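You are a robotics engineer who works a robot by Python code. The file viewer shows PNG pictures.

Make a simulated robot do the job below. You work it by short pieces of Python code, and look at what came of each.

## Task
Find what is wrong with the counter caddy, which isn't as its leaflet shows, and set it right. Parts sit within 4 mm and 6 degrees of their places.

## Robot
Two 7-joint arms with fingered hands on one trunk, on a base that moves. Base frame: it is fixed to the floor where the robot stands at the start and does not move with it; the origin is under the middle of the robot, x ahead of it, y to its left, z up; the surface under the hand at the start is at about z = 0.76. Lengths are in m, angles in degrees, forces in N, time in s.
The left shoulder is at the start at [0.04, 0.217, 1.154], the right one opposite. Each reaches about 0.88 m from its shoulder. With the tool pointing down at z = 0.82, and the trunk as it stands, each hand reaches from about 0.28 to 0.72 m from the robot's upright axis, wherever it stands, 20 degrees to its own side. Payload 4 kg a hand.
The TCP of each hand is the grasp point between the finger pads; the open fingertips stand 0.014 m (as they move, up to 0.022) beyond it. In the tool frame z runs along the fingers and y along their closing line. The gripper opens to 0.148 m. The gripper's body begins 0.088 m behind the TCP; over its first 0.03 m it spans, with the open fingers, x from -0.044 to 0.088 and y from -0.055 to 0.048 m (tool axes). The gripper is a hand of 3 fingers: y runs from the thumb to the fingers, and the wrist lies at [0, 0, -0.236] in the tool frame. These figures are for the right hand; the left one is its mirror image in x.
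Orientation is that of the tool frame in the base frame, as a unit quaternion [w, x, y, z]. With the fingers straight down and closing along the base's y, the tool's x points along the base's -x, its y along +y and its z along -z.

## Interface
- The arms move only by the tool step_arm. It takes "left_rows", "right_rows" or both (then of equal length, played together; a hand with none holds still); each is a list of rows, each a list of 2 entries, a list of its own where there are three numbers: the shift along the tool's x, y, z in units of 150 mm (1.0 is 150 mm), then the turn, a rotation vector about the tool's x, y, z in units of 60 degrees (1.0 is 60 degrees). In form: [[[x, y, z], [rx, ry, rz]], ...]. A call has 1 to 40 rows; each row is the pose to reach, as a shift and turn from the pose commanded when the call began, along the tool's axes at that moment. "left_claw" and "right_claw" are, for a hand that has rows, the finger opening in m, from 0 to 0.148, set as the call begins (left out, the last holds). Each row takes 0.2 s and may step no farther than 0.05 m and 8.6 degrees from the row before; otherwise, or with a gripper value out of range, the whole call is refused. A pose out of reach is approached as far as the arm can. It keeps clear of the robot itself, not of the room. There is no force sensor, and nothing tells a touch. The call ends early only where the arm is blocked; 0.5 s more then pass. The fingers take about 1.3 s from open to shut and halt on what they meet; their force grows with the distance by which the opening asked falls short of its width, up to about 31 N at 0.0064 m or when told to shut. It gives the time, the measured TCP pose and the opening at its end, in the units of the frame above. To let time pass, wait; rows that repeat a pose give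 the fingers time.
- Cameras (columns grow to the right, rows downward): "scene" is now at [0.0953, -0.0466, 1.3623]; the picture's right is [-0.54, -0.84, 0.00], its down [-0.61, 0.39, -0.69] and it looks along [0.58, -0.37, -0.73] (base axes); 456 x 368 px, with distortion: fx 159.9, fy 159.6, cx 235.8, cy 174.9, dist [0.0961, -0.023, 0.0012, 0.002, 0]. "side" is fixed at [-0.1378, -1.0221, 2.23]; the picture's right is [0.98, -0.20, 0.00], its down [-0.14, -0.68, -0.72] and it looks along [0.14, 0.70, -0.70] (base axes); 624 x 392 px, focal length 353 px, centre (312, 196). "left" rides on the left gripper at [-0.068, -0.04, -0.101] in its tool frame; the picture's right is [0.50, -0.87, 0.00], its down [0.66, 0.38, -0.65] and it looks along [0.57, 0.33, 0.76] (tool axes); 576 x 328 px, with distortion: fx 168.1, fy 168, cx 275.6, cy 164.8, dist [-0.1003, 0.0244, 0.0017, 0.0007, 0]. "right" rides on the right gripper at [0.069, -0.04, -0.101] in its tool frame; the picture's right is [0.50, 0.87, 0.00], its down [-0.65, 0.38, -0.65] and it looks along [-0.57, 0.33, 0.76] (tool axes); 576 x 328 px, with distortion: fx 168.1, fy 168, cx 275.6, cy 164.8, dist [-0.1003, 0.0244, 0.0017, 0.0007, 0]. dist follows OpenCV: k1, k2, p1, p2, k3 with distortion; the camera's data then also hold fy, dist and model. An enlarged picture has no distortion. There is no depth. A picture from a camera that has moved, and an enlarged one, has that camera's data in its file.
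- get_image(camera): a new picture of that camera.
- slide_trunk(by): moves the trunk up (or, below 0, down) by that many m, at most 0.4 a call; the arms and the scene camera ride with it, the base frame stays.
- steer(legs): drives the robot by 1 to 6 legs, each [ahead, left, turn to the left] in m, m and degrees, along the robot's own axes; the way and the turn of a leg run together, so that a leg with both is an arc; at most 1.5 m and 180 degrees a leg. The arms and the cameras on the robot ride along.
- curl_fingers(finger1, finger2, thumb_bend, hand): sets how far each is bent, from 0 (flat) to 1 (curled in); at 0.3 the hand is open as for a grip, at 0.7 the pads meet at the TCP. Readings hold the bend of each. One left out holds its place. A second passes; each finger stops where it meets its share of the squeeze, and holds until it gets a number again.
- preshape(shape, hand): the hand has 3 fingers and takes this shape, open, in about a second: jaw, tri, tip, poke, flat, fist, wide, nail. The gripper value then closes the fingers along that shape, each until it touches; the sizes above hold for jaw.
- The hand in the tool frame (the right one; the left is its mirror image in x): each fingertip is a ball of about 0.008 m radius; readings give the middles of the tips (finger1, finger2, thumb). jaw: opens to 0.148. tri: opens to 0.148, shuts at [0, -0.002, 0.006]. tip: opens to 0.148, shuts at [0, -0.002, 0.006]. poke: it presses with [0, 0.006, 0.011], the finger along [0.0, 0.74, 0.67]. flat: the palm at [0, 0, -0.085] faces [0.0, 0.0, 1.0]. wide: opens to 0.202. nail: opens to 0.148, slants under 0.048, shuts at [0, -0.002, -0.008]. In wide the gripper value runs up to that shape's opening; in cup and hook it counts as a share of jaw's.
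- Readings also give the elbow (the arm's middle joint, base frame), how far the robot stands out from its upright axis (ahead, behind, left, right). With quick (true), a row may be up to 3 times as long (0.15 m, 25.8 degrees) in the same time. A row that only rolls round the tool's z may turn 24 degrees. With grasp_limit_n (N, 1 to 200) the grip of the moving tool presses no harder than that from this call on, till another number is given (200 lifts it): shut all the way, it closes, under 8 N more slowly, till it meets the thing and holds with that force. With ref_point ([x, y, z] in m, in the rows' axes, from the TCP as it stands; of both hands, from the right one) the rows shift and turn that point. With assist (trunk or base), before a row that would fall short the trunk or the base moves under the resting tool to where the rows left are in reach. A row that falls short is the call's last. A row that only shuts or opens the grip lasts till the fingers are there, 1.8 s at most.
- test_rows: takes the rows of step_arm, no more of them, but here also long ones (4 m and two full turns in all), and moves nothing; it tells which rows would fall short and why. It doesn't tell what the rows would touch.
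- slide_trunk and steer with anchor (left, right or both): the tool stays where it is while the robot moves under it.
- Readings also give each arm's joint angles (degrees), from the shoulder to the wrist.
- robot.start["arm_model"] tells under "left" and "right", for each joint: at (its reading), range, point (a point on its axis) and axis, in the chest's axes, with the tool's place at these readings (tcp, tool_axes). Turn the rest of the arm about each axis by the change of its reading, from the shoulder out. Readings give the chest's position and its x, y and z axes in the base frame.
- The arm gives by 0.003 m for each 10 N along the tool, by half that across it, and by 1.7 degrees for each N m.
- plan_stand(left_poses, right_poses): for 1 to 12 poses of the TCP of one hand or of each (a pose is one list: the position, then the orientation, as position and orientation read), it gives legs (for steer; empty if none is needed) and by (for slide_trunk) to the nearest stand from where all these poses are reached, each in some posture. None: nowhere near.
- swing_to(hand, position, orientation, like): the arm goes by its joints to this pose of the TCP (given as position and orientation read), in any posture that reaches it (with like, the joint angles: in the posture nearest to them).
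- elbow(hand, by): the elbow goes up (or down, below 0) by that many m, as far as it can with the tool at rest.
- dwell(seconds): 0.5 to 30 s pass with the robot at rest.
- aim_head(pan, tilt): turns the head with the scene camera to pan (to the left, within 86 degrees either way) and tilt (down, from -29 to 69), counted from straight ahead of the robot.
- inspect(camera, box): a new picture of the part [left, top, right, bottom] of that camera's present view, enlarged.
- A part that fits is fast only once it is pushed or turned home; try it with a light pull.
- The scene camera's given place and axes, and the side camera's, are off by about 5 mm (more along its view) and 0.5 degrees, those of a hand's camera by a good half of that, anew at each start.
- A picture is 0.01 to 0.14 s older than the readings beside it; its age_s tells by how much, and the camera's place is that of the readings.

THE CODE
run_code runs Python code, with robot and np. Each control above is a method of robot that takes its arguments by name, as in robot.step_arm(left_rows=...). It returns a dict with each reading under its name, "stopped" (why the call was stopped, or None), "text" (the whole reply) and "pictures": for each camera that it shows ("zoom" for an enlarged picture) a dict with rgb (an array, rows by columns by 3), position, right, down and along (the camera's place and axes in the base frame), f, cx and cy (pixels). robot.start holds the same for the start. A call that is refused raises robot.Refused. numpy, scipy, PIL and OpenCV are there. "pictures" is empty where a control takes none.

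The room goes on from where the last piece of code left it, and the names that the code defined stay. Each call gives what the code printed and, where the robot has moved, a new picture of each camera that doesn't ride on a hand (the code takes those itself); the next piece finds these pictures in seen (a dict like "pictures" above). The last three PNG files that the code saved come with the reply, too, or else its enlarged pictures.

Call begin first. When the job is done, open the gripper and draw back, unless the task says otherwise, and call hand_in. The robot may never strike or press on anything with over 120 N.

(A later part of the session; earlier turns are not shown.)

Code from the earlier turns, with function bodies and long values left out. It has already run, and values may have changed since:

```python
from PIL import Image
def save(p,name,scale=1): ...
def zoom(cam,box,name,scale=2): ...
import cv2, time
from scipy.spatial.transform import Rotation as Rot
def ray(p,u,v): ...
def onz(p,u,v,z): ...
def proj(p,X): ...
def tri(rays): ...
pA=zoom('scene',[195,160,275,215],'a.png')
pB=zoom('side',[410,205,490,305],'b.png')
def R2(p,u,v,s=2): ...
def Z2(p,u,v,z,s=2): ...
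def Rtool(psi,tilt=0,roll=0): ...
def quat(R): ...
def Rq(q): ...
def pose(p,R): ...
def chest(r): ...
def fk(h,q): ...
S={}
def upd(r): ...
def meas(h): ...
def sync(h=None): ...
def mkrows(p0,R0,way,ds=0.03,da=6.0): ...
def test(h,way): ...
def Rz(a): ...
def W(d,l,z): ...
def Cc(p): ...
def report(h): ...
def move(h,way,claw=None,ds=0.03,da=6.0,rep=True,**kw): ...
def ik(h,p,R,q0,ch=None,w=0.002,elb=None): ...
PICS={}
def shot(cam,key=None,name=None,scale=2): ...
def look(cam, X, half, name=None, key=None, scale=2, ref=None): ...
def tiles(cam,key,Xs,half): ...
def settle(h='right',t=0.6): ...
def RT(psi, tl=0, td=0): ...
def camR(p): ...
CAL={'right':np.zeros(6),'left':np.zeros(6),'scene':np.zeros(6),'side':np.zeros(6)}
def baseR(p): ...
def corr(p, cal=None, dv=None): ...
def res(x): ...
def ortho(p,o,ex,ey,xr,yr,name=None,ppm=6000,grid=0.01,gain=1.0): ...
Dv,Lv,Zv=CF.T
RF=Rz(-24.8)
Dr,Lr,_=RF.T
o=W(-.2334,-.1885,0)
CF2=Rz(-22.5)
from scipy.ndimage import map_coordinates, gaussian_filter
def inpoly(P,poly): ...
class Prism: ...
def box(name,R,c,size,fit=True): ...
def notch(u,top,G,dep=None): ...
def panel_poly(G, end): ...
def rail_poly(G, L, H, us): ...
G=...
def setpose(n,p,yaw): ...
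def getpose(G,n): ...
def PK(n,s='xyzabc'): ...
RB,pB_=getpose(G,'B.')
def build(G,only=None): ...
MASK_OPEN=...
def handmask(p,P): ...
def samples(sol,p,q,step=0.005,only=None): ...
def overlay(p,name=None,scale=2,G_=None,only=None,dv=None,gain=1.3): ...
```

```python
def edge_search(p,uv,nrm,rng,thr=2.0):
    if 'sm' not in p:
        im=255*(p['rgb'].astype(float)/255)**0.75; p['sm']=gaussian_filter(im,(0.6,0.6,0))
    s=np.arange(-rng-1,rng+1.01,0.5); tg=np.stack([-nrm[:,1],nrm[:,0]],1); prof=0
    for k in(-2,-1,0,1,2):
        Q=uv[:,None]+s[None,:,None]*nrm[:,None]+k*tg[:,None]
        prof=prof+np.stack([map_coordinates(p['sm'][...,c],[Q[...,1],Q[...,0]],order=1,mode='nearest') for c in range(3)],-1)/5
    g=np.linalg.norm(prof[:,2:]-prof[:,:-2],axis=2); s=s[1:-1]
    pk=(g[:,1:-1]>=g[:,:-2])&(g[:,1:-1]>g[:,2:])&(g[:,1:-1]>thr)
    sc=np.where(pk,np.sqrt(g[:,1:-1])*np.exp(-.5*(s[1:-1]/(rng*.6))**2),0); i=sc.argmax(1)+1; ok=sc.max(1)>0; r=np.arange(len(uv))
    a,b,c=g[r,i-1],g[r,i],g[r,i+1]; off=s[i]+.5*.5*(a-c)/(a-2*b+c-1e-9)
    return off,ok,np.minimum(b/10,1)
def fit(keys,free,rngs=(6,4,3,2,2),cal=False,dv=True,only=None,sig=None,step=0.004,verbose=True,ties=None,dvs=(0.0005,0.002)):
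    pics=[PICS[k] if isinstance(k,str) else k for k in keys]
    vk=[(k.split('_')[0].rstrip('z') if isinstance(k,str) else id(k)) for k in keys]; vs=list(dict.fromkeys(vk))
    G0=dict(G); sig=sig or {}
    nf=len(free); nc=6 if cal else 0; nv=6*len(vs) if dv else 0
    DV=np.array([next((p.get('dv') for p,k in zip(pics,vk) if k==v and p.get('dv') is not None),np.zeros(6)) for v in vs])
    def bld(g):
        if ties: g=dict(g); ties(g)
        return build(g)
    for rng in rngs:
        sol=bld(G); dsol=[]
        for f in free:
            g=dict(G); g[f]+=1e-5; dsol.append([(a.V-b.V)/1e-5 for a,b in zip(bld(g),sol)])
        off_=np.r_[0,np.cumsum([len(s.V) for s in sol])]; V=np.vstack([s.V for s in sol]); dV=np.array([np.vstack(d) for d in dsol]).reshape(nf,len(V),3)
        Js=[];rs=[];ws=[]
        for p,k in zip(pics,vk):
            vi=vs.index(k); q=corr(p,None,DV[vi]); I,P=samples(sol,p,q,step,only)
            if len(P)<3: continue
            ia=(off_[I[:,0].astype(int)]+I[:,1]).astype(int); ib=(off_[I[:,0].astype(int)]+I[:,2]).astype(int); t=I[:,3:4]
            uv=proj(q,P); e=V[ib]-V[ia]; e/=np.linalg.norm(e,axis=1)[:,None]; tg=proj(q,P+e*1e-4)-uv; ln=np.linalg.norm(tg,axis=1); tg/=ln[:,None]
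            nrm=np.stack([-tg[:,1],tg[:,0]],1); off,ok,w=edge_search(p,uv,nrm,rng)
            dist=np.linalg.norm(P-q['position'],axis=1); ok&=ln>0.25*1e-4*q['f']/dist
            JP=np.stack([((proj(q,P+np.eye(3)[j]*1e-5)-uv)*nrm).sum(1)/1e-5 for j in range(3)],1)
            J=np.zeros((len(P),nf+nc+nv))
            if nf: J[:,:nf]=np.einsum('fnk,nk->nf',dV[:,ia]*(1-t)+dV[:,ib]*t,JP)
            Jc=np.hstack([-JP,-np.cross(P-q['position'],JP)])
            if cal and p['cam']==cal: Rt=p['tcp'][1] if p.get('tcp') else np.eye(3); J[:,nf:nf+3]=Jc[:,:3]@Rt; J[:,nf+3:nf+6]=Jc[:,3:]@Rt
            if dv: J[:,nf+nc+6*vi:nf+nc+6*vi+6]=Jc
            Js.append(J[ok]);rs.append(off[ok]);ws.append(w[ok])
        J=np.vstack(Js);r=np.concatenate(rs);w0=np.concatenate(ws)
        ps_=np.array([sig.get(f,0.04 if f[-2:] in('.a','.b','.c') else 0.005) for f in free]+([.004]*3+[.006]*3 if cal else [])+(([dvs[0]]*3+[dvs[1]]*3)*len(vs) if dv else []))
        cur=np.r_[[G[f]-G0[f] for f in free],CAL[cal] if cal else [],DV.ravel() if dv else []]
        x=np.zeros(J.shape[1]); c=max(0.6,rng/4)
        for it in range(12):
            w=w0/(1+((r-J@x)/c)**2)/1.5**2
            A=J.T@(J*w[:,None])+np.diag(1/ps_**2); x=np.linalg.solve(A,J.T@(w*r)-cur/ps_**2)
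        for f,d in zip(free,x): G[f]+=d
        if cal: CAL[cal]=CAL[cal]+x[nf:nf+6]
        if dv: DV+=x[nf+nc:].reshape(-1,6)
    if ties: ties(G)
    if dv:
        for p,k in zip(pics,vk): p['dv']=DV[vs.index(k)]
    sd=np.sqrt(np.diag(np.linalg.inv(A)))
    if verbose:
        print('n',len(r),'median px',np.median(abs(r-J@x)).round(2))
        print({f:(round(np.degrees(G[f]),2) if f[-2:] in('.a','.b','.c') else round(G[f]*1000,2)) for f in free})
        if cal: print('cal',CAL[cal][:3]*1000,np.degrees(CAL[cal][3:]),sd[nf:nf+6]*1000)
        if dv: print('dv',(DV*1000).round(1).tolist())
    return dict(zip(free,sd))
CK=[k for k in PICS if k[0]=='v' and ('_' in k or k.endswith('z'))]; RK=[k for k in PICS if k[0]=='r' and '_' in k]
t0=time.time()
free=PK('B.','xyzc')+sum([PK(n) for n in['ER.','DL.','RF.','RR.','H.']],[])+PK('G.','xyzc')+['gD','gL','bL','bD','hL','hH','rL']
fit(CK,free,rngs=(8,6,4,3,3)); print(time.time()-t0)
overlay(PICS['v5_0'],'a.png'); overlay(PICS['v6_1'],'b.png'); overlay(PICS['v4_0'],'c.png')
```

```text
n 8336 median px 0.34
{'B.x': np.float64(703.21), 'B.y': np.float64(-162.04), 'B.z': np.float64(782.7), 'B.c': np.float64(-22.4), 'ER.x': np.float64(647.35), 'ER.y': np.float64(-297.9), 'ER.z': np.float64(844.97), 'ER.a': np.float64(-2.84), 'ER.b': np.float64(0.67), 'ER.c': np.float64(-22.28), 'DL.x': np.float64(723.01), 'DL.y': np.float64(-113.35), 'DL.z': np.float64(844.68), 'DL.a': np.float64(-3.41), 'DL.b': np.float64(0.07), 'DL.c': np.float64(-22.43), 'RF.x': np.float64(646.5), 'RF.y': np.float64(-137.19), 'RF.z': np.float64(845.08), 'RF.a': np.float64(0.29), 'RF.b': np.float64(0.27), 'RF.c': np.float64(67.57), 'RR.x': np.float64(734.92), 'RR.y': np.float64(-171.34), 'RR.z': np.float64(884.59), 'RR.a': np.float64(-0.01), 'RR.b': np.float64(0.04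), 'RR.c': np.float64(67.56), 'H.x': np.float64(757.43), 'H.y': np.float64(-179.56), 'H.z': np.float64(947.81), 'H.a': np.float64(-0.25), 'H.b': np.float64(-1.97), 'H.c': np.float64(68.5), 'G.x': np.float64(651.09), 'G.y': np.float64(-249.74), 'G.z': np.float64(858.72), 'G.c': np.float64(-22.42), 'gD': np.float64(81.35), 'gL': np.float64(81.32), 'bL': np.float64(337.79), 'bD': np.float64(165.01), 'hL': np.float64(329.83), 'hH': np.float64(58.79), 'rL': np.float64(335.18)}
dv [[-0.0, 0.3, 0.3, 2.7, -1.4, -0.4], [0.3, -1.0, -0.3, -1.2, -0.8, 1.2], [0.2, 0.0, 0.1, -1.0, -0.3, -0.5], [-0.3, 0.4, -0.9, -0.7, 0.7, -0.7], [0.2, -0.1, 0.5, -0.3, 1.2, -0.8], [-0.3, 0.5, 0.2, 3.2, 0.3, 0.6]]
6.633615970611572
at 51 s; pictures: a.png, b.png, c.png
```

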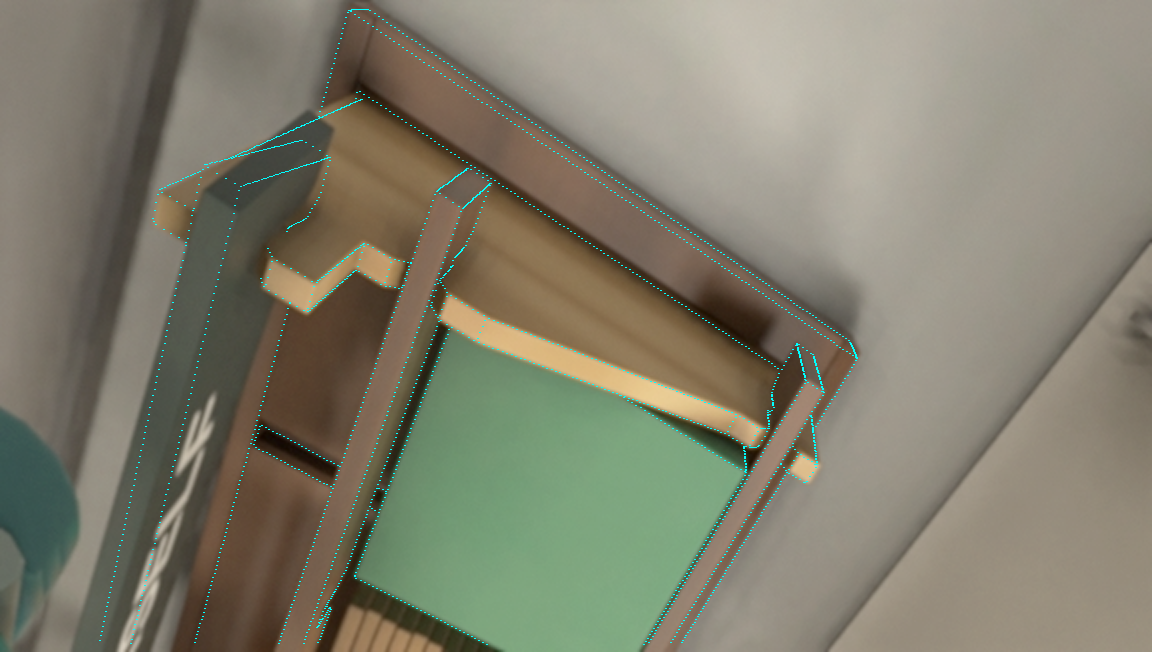

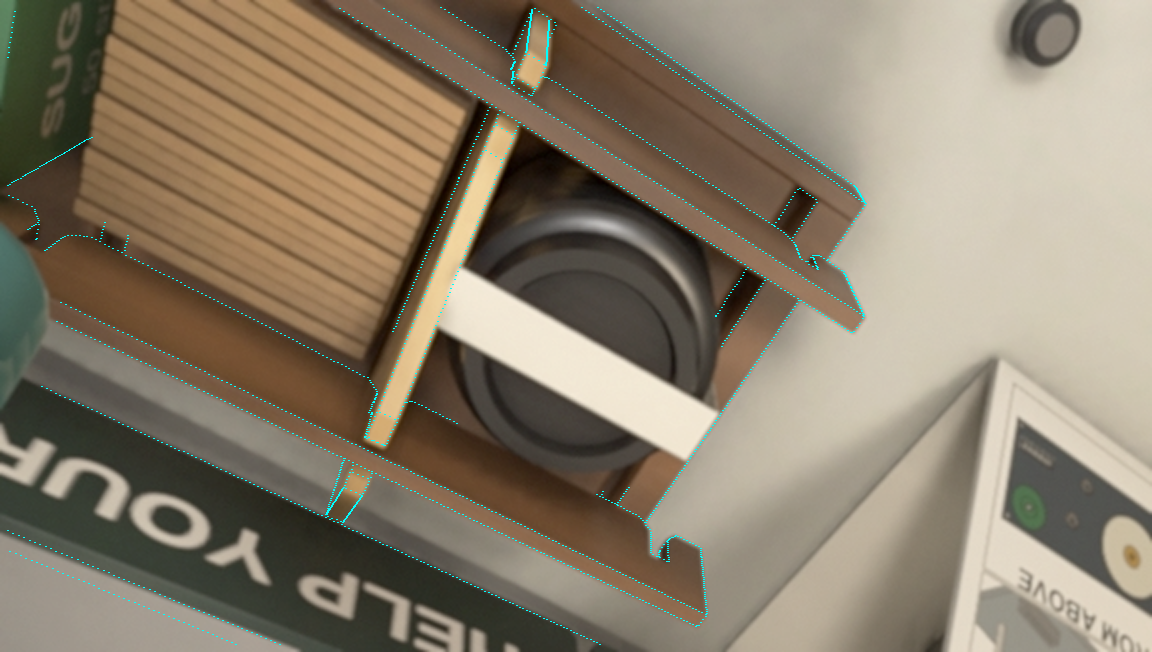

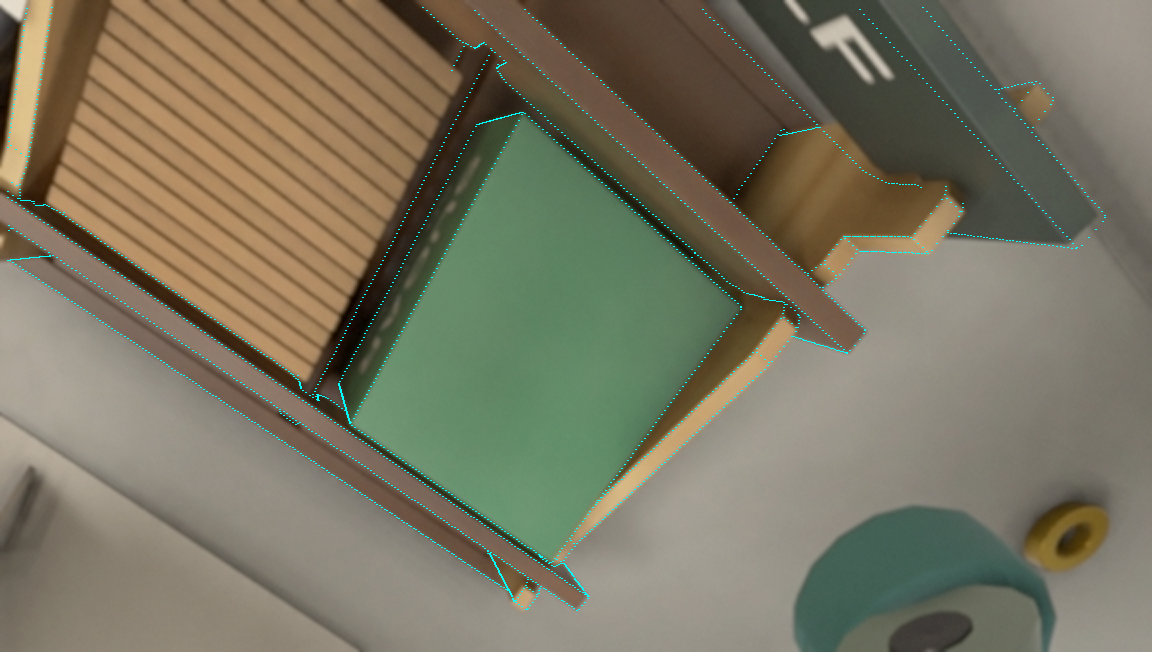

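```python
G['hL']=.335; G['hH']=.055
pr=W(.1438,.0127,.9442); b=np.radians(4.7); ctr=pr+Rz(-22.4)@np.array([0,np.cos(b),-np.sin(b)])*.335/2
setpose('H.',ctr,67.6); G['H.b']=b
fit(CK,PK('H.')+['hH','hL'],rngs=(8,6,4,3),dv=False,only=['H.'])
fit(RK,PK('K.','xyzc')+PK('DR.')+PK('EL.')+['kL','kD','kp','kw'],rngs=(6,4,3))
shape=['pl','h2','h3','h4','u1','u2','u3','s1','s2','s3','nw','nd','t','rt','ht','rH','rnw','rnd','pitch','gw','gl','bT','kT']
fit(CK+RK,free+PK('K.','xyzc')+PK('DR.')+PK('EL.')+['kL','kD','kp','kw']+shape,rngs=(3,3,2,2),cal='right')
overlay(PICS['v5_0'],'a.png'); overlay(PICS['v3_1'],'b.png'); overlay(PICS['r3_1'],'c.png')
```

```text
n 731 median px 1.15
{'H.x': np.float64(759.57), 'H.y': np.float64(-174.68), 'H.z': np.float64(932.99), 'H.a': np.float64(-2.05), 'H.b': np.float64(4.91), 'H.c': np.float64(68.05), 'hH': np.float64(58.56), 'hL': np.float64(334.78)}
n 5888 median px 0.4
{'K.x': np.float64(285.45), 'K.y': np.float64(-499.08), 'K.z': np.float64(786.89), 'K.c': np.float64(-24.8), 'DR.x': np.float64(289.78), 'DR.y': np.float64(-501.25), 'DR.z': np.float64(841.14), 'DR.a': np.float64(0.1), 'DR.b': np.float64(0.21), 'DR.c': np.float64(-24.79), 'EL.x': np.float64(337.31), 'EL.y': np.float64(-398.81), 'EL.z': np.float64(841.3), 'EL.a': np.float64(0.21), 'EL.b': np.float64(0.33), 'EL.c': np.float64(-24.63), 'kL': np.float64(252.76), 'kD': np.float64(167.97), 'kp': np.float64(37.64), 'kw': np.float64(9.82)}
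dv [[0.2, -0.0, 0.1, 2.5, -0.0, -0.7], [0.1, -1.0, -0.2, 0.3, 0.9, 0.5], [-0.3, 0.9, 0.1, 2.5, -1.0, 2.7]]
n 13669 median px 0.29
{'B.x': np.float64(702.71), 'B.y': np.float64(-162.49), 'B.z': np.float64(783.82), 'B.c': np.float64(-22.5), 'ER.x': np.float64(646.66), 'ER.y': np.float64(-297.92), 'ER.z': np.float64(845.33), 'ER.a': np.float64(-3.17), 'ER.b': np.float64(0.08), 'ER.c': np.float64(-22.57), 'DL.x': np.float64(722.99), 'DL.y': np.float64(-113.66), 'DL.z': np.float64(845.4), 'DL.a': np.float64(-3.12), 'DL.b': np.float64(0.08), 'DL.c': np.float64(-22.51), 'RF.x': np.float64(646.37), 'RF.y': np.float64(-137.28), 'RF.z': np.float64(845.43), 'RF.a': np.float64(0.31), 'RF.b': np.float64(0.27), 'RF.c': np.float64(67.47), 'RR.x': np.float64(734.81), 'RR.y': np.float64(-171.67), 'RR.z': np.float64(884.54), 'RR.a': np.float64(0.32), 'RR.b': np.float64(0.12), 'RR.c': np.float64(67.44), 'H.x': np.float64(759.75), 'H.y': np.float64(-175.26), 'H.z': np.float64(932.32), 'H.a': np.float64(-1.91), 'H.b': np.float64(5.3), 'H.c': np.float64(67.81), 'G.x': np.float64(650.79), 'G.y': np.float64(-249.68), 'G.z': np.float64(859.61), 'G.c': np.float64(-22.52), 'gD': np.float64(81.16), 'gL': np.float64(81.05), 'bL': np.float64(337.67), 'bD': np.float64(164.54), 'hL': np.float64(333.95), 'hH': np.float64(57.64), 'rL': np.float64(334.47), 'K.x': np.float64(285.26), 'K.y': np.float64(-498.95), 'K.z': np.float64(785.63), 'K.c': np.float64(-24.95), 'DR.x': np.float64(289.68), 'DR.y': np.float64(-501.11), 'DR.z': np.float64(839.92), 'DR.a': np.float64(0.09), 'DR.b': np.float64(0.04), 'DR.c': np.float64(-24.86), 'EL.x': np.float64(337.64), 'EL.y': np.float64(-398.29), 'EL.z': np.float64(840.18), 'EL.a': np.float64(0.26), 'EL.b': np.float64(0.01), 'EL.c': np.float64(-24.79), 'kL': np.float64(253.93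), 'kD': np.float64(168.54), 'kp': np.float64(37.81), 'kw': np.float64(9.87), 'pl': np.float64(148.62), 'h2': np.float64(39.89), 'h3': np.float64(75.06), 'h4': np.float64(15.1), 'u1': np.float64(-61.6), 'u2': np.float64(32.9), 'u3': np.float64(60.84), 's1': np.float64(-48.76), 's2': np.float64(16.83), 's3': np.float64(45.92), 'nw': np.float64(6.72), 'nd': np.float64(19.95), 't': np.float64(6.19), 'rt': np.float64(6.03), 'ht': np.float64(5.89), 'rH': np.float64(38.45), 'rnw': np.float64(6.5), 'rnd': np.float64(19.8), 'pitch': np.float64(99.63), 'gw': np.float64(8.4), 'gl': np.float64(151.4), 'bT': np.float64(20.15), 'kT': np.float64(20.02)}
cal [0.9571 1.0417 0.1382] [-0.1321 -0.2042  0.2818] [0.3448 0.3306 1.6067 0.8155 0.8528 2.3658]
dv [[0.2, 0.1, 0.4, 1.4, -0.4, -0.5], [0.3, -0.7, 0.0, -2.0, -2.1, 0.8], [-0.0, -0.2, -0.0, -0.6, -0.0, -1.1], [-0.8, 0.5, -0.8, 0.6, 0.6, -0.9], [0.4, 0.1, 0.2, 1.3, 0.4, -1.0], [-0.1, 0.1, 0.1, 0.5, 0.4, 1.1], [0.4, -0.1, -0.1, 1.2, -0.6, -0.9], [-0.0, -0.6, -0.0, 1.3, -0.1, 0.3], [-0.3, 0.6, 0.1, 1.8, 0.4, 1.6]]
at 51 s; pictures: a.png, b.png, c.png
```

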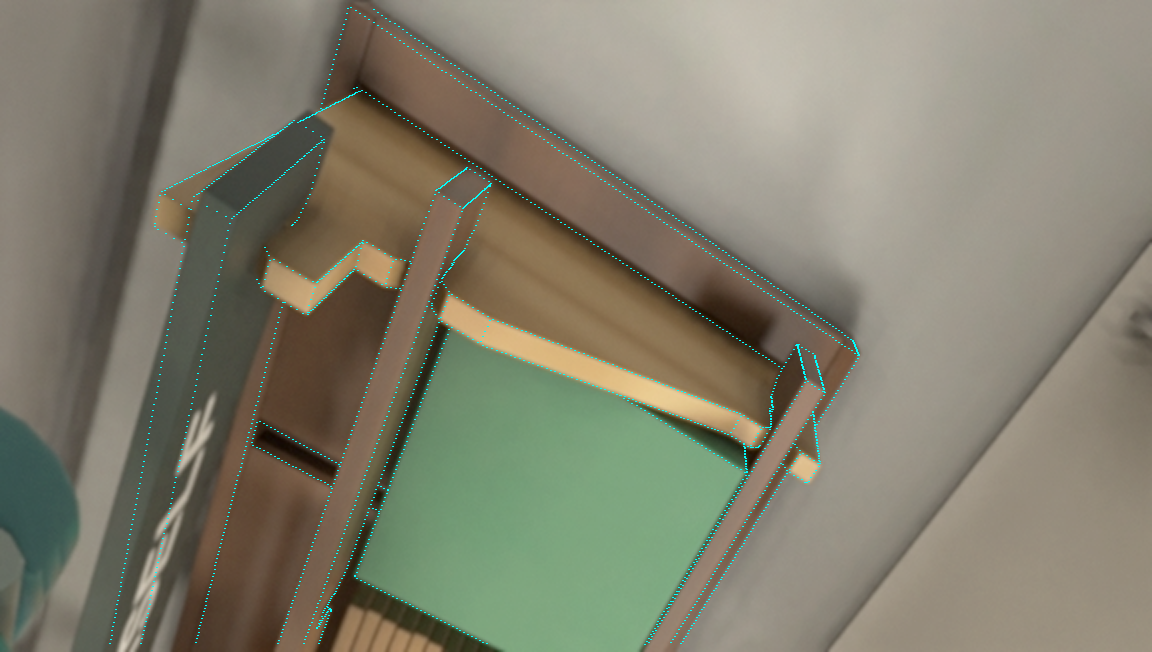

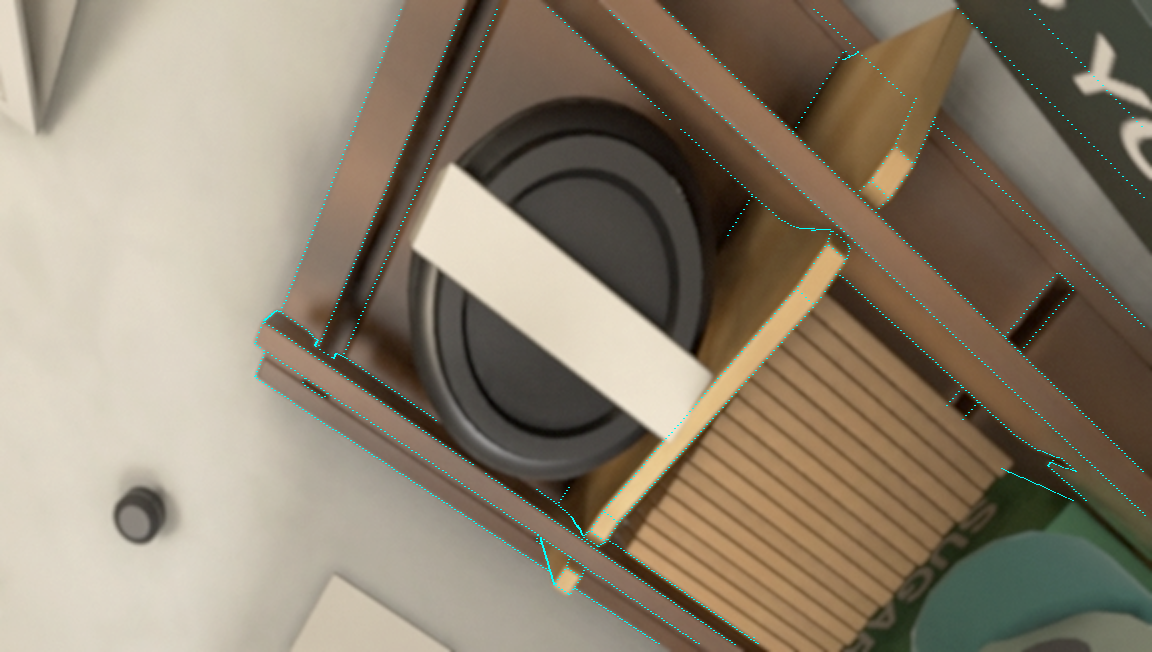

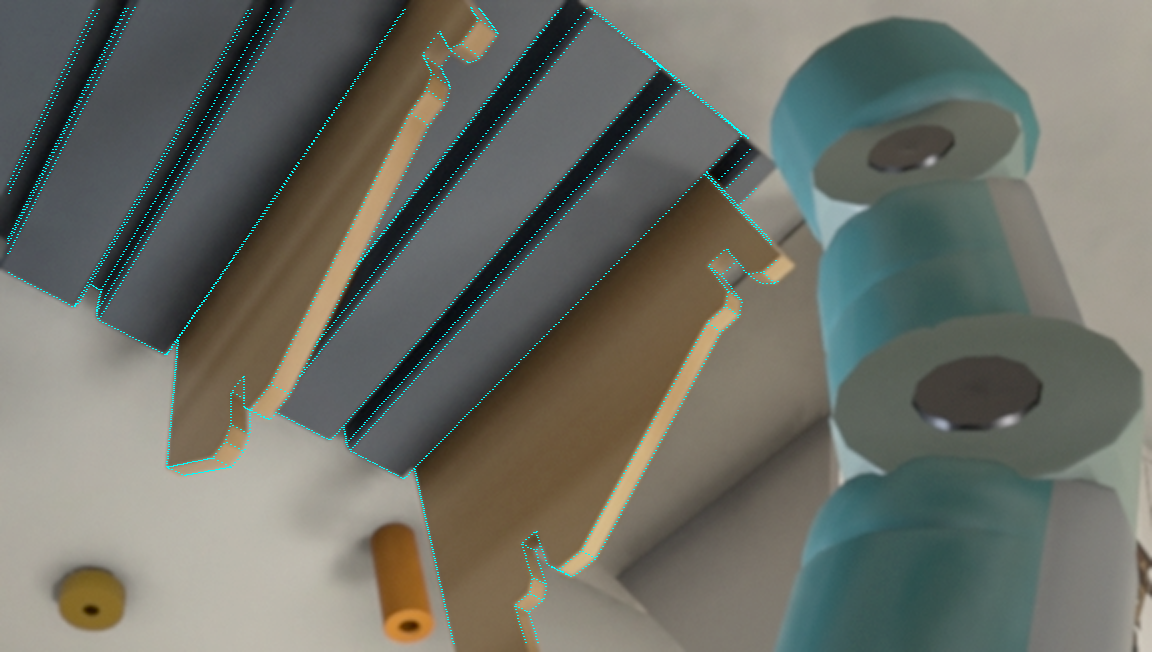

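```python
s=build(G,['DL.'])[0]; q=corr(PICS['v3_1'],None,PICS['v3_1']['dv'])
n=len(s.poly); print(np.c_[s.poly*1000,proj(q,s.V[n:])*2].round(0))
R,p=getpose(G,'DL.')
ortho(PICS['v3_1'],p+R[:,1]*.003,R[:,0],R[:,2],(-.08,.1),(-.08,.06),'a.png',ppm=5000,gain=1.3)
ortho(PICS['v2_1'],p-R[:,1]*.003,R[:,0],R[:,2],(-.08,.1),(-.08,.06),'b.png',ppm=5000,gain=1.3)
pB['cam']='side';pB['tcp']=None
overlay(pB,'c.png')
```

```text
[[-74. -78. 536. 527.]
 [-74.   0. 553. 584.]
 [-68.   0. 565. 566.]
 [-65.  -4. 569. 554.]
 [-65. -20. 564. 542.]
 [-58. -20. 576. 524.]
 [-58.  -4. 581. 535.]
 [-55.   0. 589. 530.]
 [-49.   0. 602. 510.]
 [ 17.  40. 795. 288.]
 [ 27.  40. 826. 243.]
 [ 30.  35. 830. 228.]
 [ 30.  20. 810. 229.]
 [ 36.  20. 831. 198.]
 [ 36.  35. 852. 196.]
 [ 39.  40. 869. 180.]
 [ 46.  40. 893. 145.]
 [ 74.  15. 955.   5.]
 [ 74. -78. 824.  67.]]
at 51 s; pictures: a.png, b.png, c.png
```

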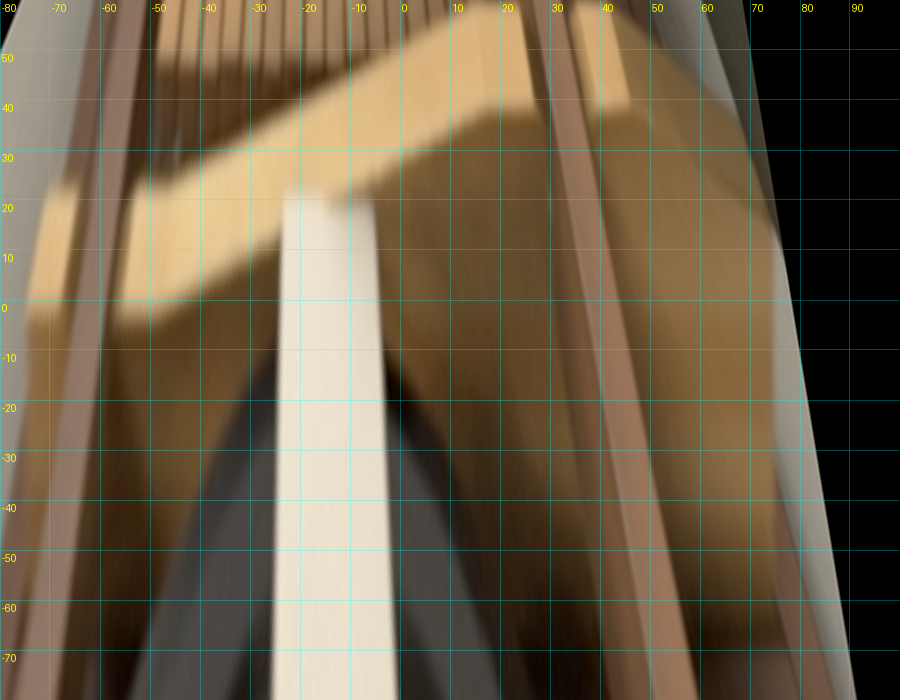

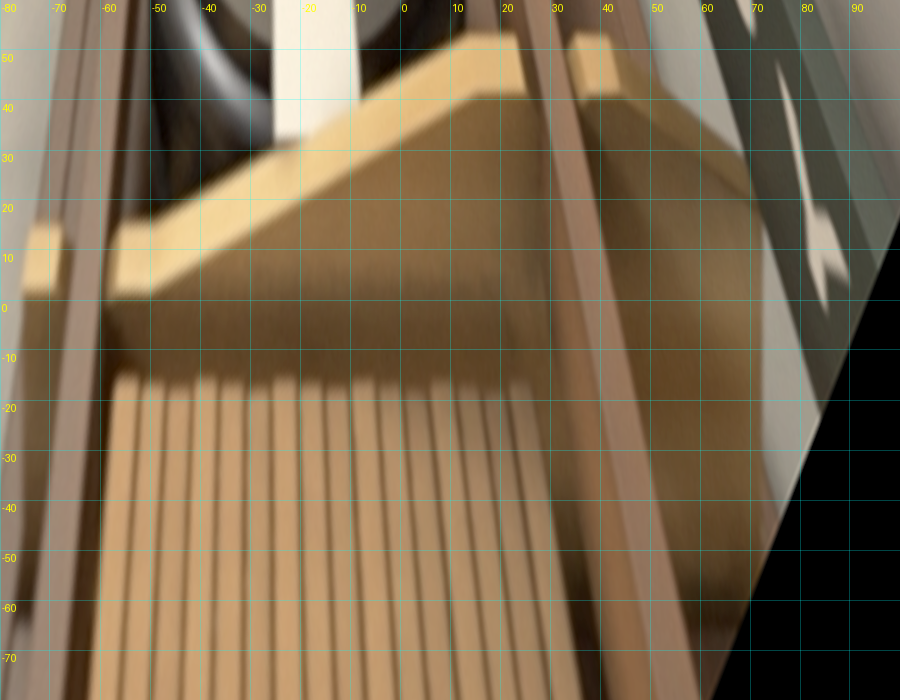

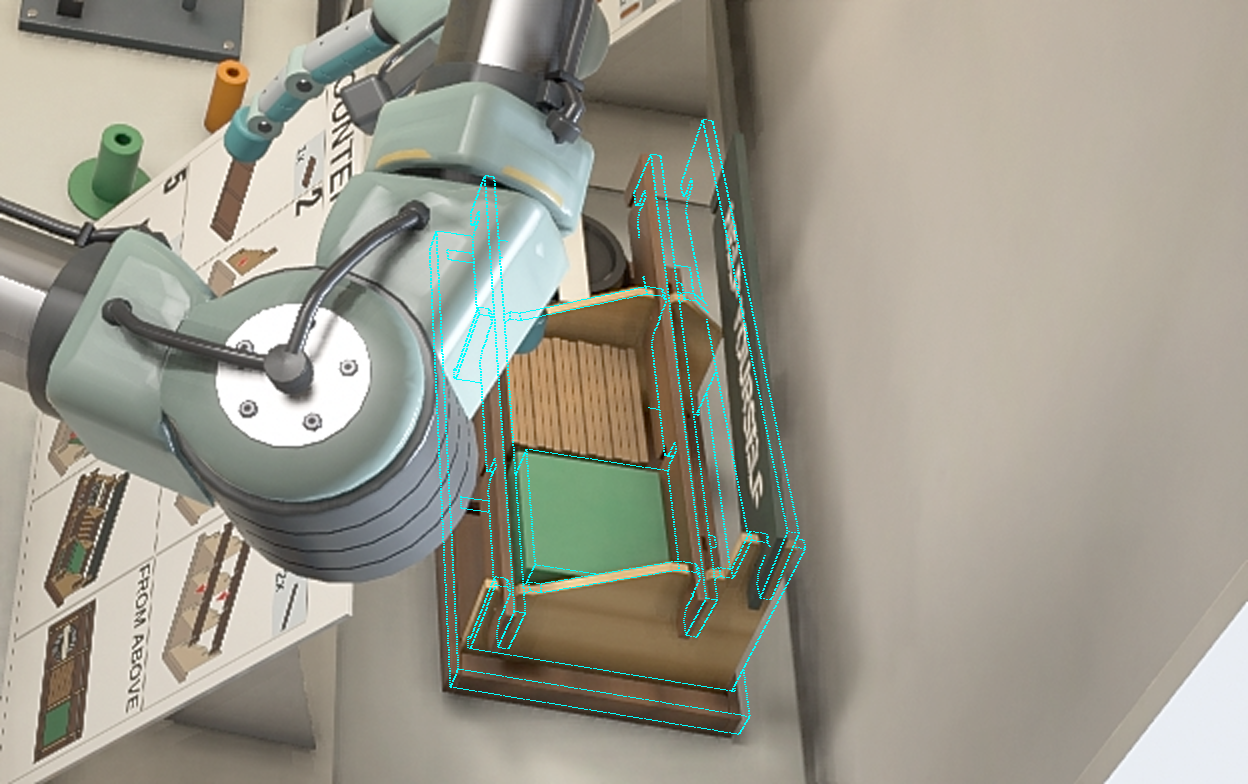

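```python
b=np.radians(5.3); ctr=pr+Rz(-26)@np.array([0,np.cos(b),-np.sin(b)])*.335/2
setpose('H.',ctr,64); G['H.b']=b
fit(CK,PK('H.'),rngs=(10,8,6,4,3),dv=False,only=['H.'])
fit(CK+RK,free+PK('K.','xyzc')+PK('DR.')+PK('EL.')+['kL','kD','kp','kw']+shape,rngs=(3,2,2),cal='right')
fit([pB],[],rngs=(8,6,4,3,2),dv=False,cal='side')
overlay(PICS['v5_0'],'a.png'); overlay(pB,'b.png'); overlay(PICS['v1'],'c.png',3)
```

```text
n 891 median px 0.3
{'H.x': np.float64(772.54), 'H.y': np.float64(-181.56), 'H.z': np.float64(925.63), 'H.a': np.float64(-1.45), 'H.b': np.float64(5.85), 'H.c': np.float64(63.05)}
n 14422 median px 0.28
{'B.x': np.float64(702.72), 'B.y': np.float64(-162.92), 'B.z': np.float64(782.77), 'B.c': np.float64(-22.53), 'ER.x': np.float64(646.6), 'ER.y': np.float64(-297.89), 'ER.z': np.float64(845.56), 'ER.a': np.float64(-3.19), 'ER.b': np.float64(-0.01), 'ER.c': np.float64(-22.58), 'DL.x': np.float64(722.91), 'DL.y': np.float64(-113.84), 'DL.z': np.float64(845.22), 'DL.a': np.float64(-3.21), 'DL.b': np.float64(-0.01), 'DL.c': np.float64(-22.58), 'RF.x': np.float64(646.39), 'RF.y': np.float64(-137.28), 'RF.z': np.float64(844.96), 'RF.a': np.float64(0.31), 'RF.b': np.float64(0.36), 'RF.c': np.float64(67.47), 'RR.x': np.float64(734.78), 'RR.y': np.float64(-171.63), 'RR.z': np.float64(884.36), 'RR.a': np.float64(0.18), 'RR.b': np.float64(0.23), 'RR.c': np.float64(67.41), 'H.x': np.float64(772.44), 'H.y': np.float64(-180.71), 'H.z': np.float64(926.47), 'H.a': np.float64(-2.23), 'H.b': np.float64(5.81), 'H.c': np.float64(63.04), 'G.x': np.float64(650.74), 'G.y': np.float64(-249.72), 'G.z': np.float64(859.75), 'G.c': np.float64(-22.53), 'gD': np.float64(81.04), 'gL': np.float64(80.99), 'bL': np.float64(338.58), 'bD': np.float64(164.88), 'hL': np.float64(335.19), 'hH':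 np.float64(60.23), 'rL': np.float64(334.41), 'K.x': np.float64(285.27), 'K.y': np.float64(-498.89), 'K.z': np.float64(785.56), 'K.c': np.float64(-24.95), 'DR.x': np.float64(289.68), 'DR.y': np.float64(-501.07), 'DR.z': np.float64(839.97), 'DR.a': np.float64(0.13), 'DR.b': np.float64(-0.01), 'DR.c': np.float64(-24.86), 'EL.x': np.float64(337.59), 'EL.y': np.float64(-398.35), 'EL.z': np.float64(840.13), 'EL.a': np.float64(0.26), 'EL.b': np.float64(-0.02), 'EL.c': np.float64(-24.79), 'kL': np.float64(253.69), 'kD': np.float64(168.41), 'kp': np.float64(37.78), 'kw': np.float64(9.86), 'pl': np.float64(148.49), 'h2': np.float64(39.84), 'h3': np.float64(74.9), 'h4': np.float64(14.93), 'u1': np.float64(-61.53), 'u2': np.float64(32.89), 'u3': np.float64(60.77), 's1': np.float64(-48.73), 's2': np.float64(16.85), 's3': np.float64(45.92), 'nw': np.float64(6.74), 'nd': np.float64(19.96), 't': np.float64(6.17), 'rt': np.float64(6.03), 'ht': np.float64(5.85), 'rH': np.float64(38.79), 'rnw': np.float64(6.5), 'rnd': np.float64(19.79), 'pitch': np.float64(99.96), 'gw': np.float64(9.06), 'gl': np.float64(151.87), 'bT': np.float64(22.44), 'kT': np.float64(19.98)}
cal [0.5269 1.2128 0.2937] [-0.1022 -0.1338  0.2877] [0.3373 0.3253 1.6029 0.8069 0.8341 2.3088]
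dv [[0.3, 0.2, 0.7, 0.9, -0.1, -0.3], [0.4, -0.7, -0.1, -2.1, -1.8, 0.8], [-0.1, -0.1, 0.0, -1.0, -0.4, -1.3], [-0.8, 0.5, -0.9, 0.2, 0.5, -1.2], [0.3, 0.1, 0.1, 1.5, 0.1, -1.1], [-0.1, 0.0, 0.3, 0.3, 1.1, 1.2], [0.3, -0.1, -0.0, 1.8, -0.6, -0.9], [0.0, -0.6, -0.1, 1.4, 0.2, 0.4], [-0.4, 0.7, 0.1, 1.8, 0.1, 1.8]]
n 1530 median px 0.2
{}
cal [ 1.0714  5.7647 -1.1693] [-0.0311 -0.0221 -0.3141] [1.8576 1.9968 1.9643 1.3662 1.2204 0.6106]
Traceback (most recent call last):
  File "code26", line 7, in <module>
    overlay(PICS['v5_0'],'a.png'); overlay(pB,'b.png'); overlay(PICS['v1'],'c.png',3)
                                                        ~~~~~~~^^^^^^^^^^^^^^^^^^^^^^
  File "code22", line 107, in overlay
    sol=build(G_ or G); q=corr(p,None,dv if dv is not None else p.get('dv'))
                          ~~~~^^^^^^^^^^^^^^^^^^^^^^^^^^^^^^^^^^^^^^^^^^^^^^
  File "code18", line 19, in corr
    cam=p['cam']; cal=CAL[cam] if cal is None else cal
        ~^^^^^^^
KeyError: 'cam'
at 51 s; pictures: a.png, b.png
```

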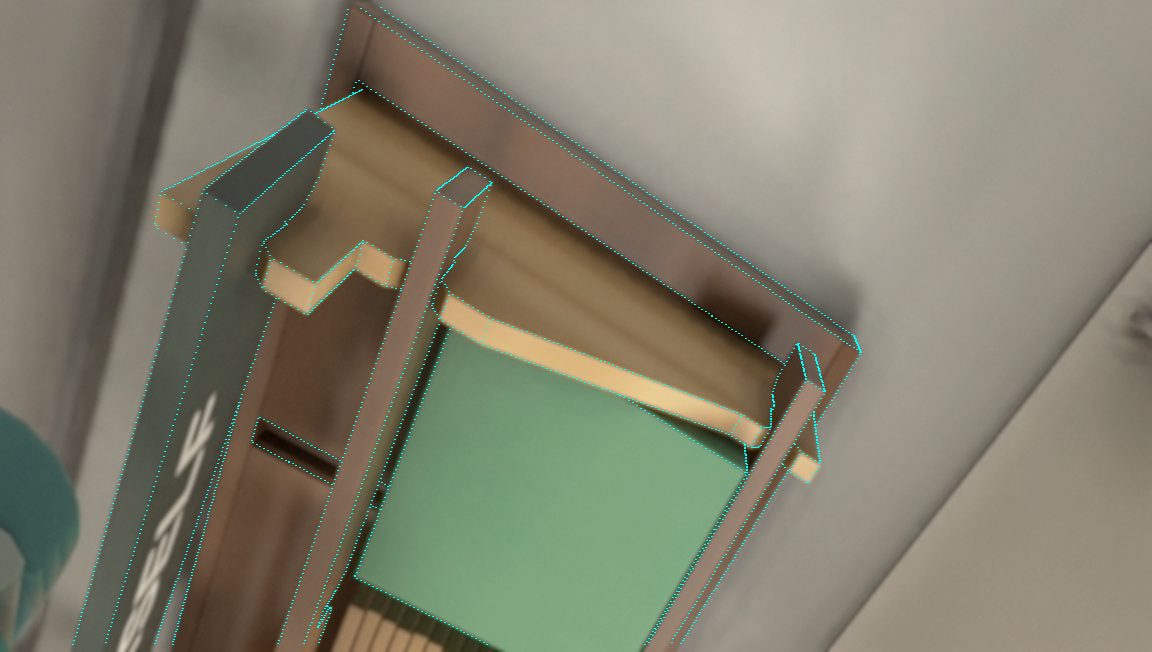

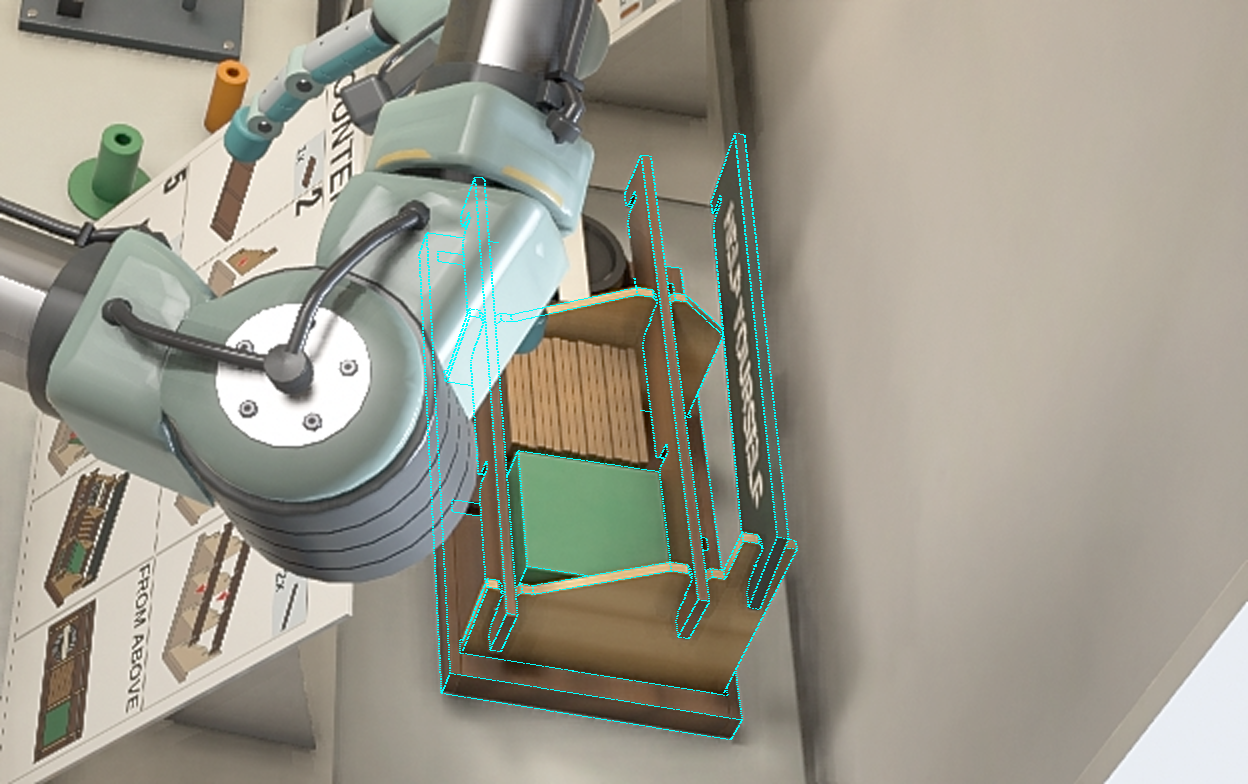

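```python
for k in ['v1']: PICS[k]['cam']='right'; PICS[k]['tcp']=PICS['v1z']['tcp']
CF=Rz(-22.53); O=np.array([G['B.x'],G['B.y'],0]); Dv,Lv,Zv=CF.T
YC=-22.53; YK=-24.9
ortho(PICS['v5'],W(0,0,.76),-Lv,Dv,(-.35,.35),(-.25,.2),'a.png',ppm=1800,grid=0.05,gain=1.3)
pF=zoom('side',[330,190,500,392],'x.png'); pF['cam']='side'; pF['tcp']=None
ortho(pF,W(0,0,.76),-Lv,Dv,(-.4,.8),(-.5,.2),'b.png',ppm=1100,grid=0.05,gain=1.3)
print('leaflet TR',Cc([0.4046,-0.3727,1.0272]),'BR',Cc([0.2709,-0.3072,0.7638]))
q=corr(PICS['v3']); print('leaflet TL',Cc(tri([R2(q,470,366),R2(corr(PICS['v2']),588,416),R2(corr(PICS['v1']),968,212)])[0]))
for n in ['ER.','DL.','RF.','RR.','H.','K.','DR.','EL.','G.']: print(n,Cc(getpose(G,n)[1])*1000)
```

```text
leaflet TR [-0.195  -0.308   1.0272] BR [-0.3436 -0.2987  0.7638]
leaflet TL [-0.1755  0.1152  1.0205]
ER. [  -0.1228 -146.1699  845.5621]
DL. [ -0.1531  53.0726 845.2189]
RF. [-61.8591   2.1001 844.9577]
RR. [ 32.9555   4.2399 884.3606]
H. [ 71.2192  10.2855 926.4682]
K. [-256.8546 -470.2838  785.5584]
DR. [-251.9514 -470.6074  839.9652]
EL. [-247.0492 -357.3696  840.129 ]
G. [ -14.7527 -100.0911  859.7514]
at 51 s; pictures: a.png, x.png, b.png
```

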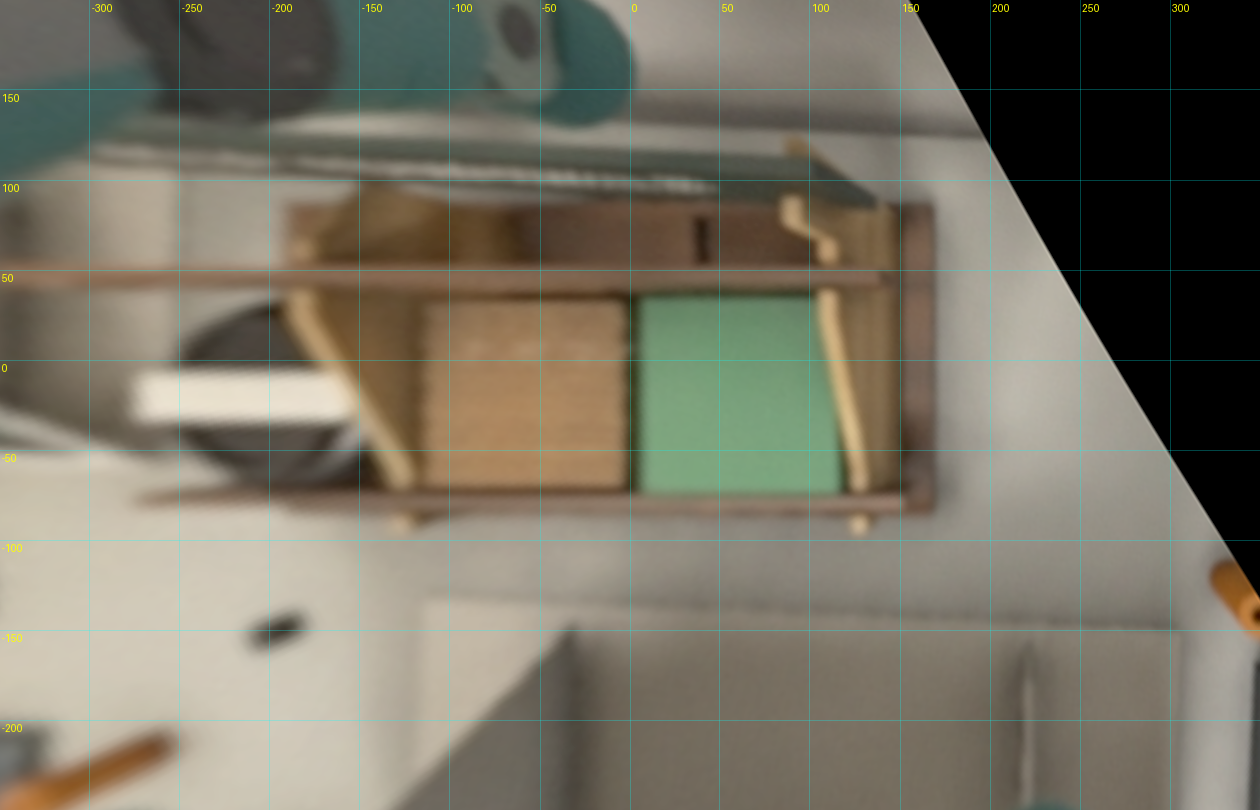

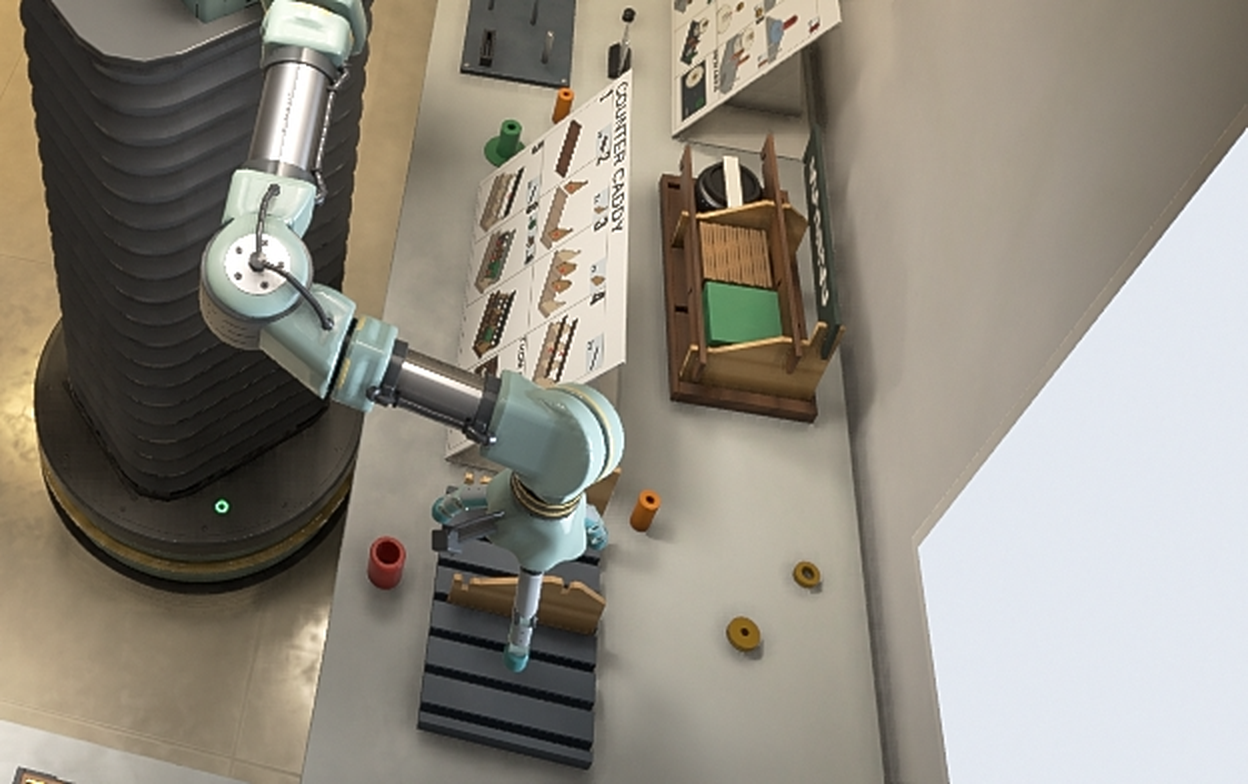

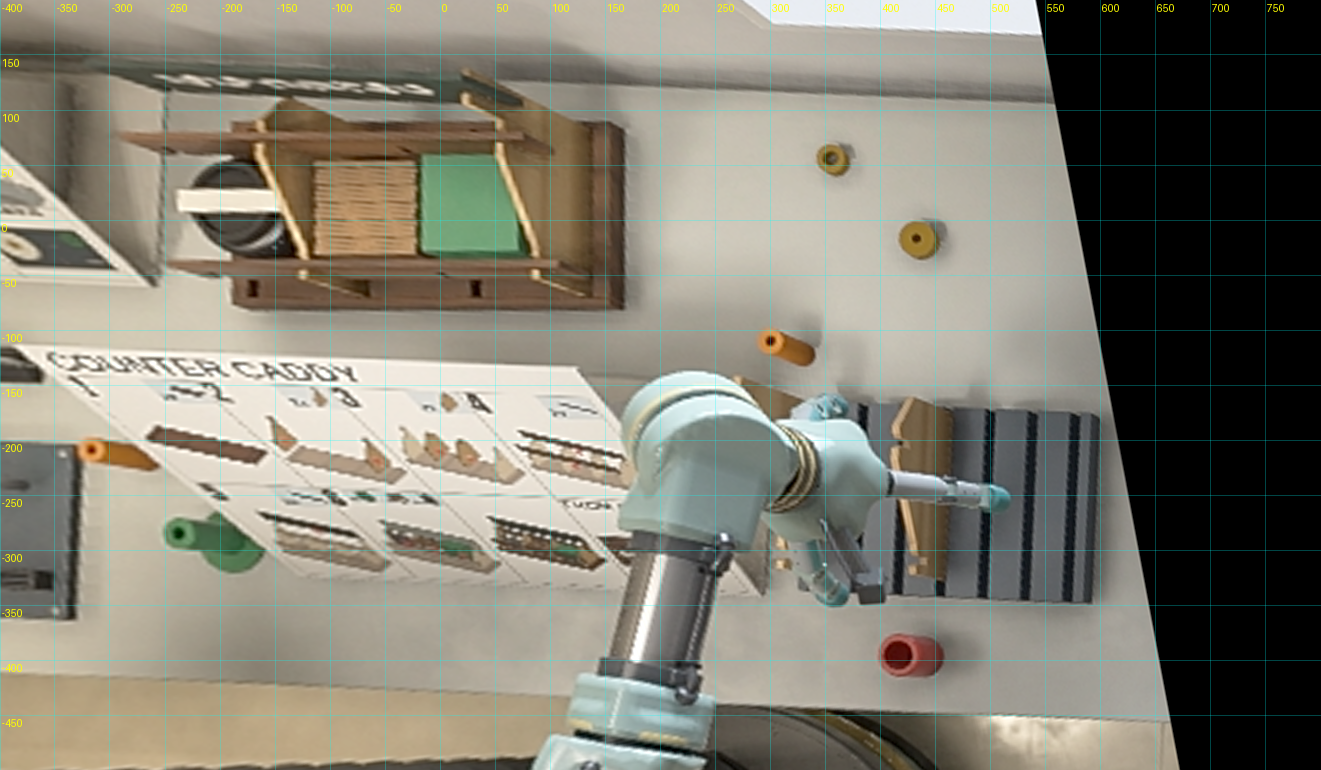

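```python
def hold(h,claw,n=3,**kw):
    r=upd(robot.step_arm(**{h+'_rows':[[[0,0,0],[0,0,0]]]*n,h+'_claw':claw},**kw)); return r
def tips(h='right'): print(S[h+'_grip_width'],S[h+'_bend'],S[h+'_fingertips'])
move('right',[(W(-0.15,-0.45,1.03),Rtool(-22))])
for w in [0.06,0.04,0.025,0.006,0.0]:
    hold('right',w); tips()
hold('right',0.03); tips()
p,R=meas('right')
look('side',p+[0,0,.1],40,'a.png'); shot('right',None,'b.png'); look('scene',p+[0,0,.1],60,'c.png')
```

```text
right C [-0.149  -0.4507  1.0288] err mm [ 1.  -0.7 -1.2] rot err [ 0.4   0.32 -0.15] w 0.1479 q [106.2, 122.8, -104.2, 80.5, -132.1, 106.8, 57.2] elb [-0.433 -0.433  1.28 ] t 52.9
0.0592 [0.54, 0.54, 0.54] [[0.032, 0.0187, 0.0056], [-0.0324, 0.0181, 0.0058], [0.0002, -0.0374, 0.0054]]
0.04 [0.59, 0.59, 0.59] [[0.0242, 0.0136, 0.0055], [-0.0239, 0.0143, 0.0064], [-0.0001, -0.029, 0.0059]]
0.0246 [0.64, 0.64, 0.64] [[0.017, 0.0097, 0.0061], [-0.0164, 0.0097, 0.006], [0.0, -0.0205, 0.0065]]
0.0074 [0.69, 0.69, 0.68] [[0.0098, 0.0045, 0.0058], [-0.0086, 0.0052, 0.0043], [-0.0005, -0.0111, 0.0049]]
0.0001 [0.71, 0.71, 0.7] [[0.0051, 0.0028, 0.0049], [-0.0043, 0.0034, 0.0048], [-0.0002, -0.0048, 0.0049]]
0.0302 [0.62, 0.62, 0.62] [[0.0202, 0.0106, 0.0051], [-0.0205, 0.0115, 0.0053], [-0.0003, -0.0228, 0.006]]
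at 62 s; pictures: scene, side, a.png, b.png, c.png
```

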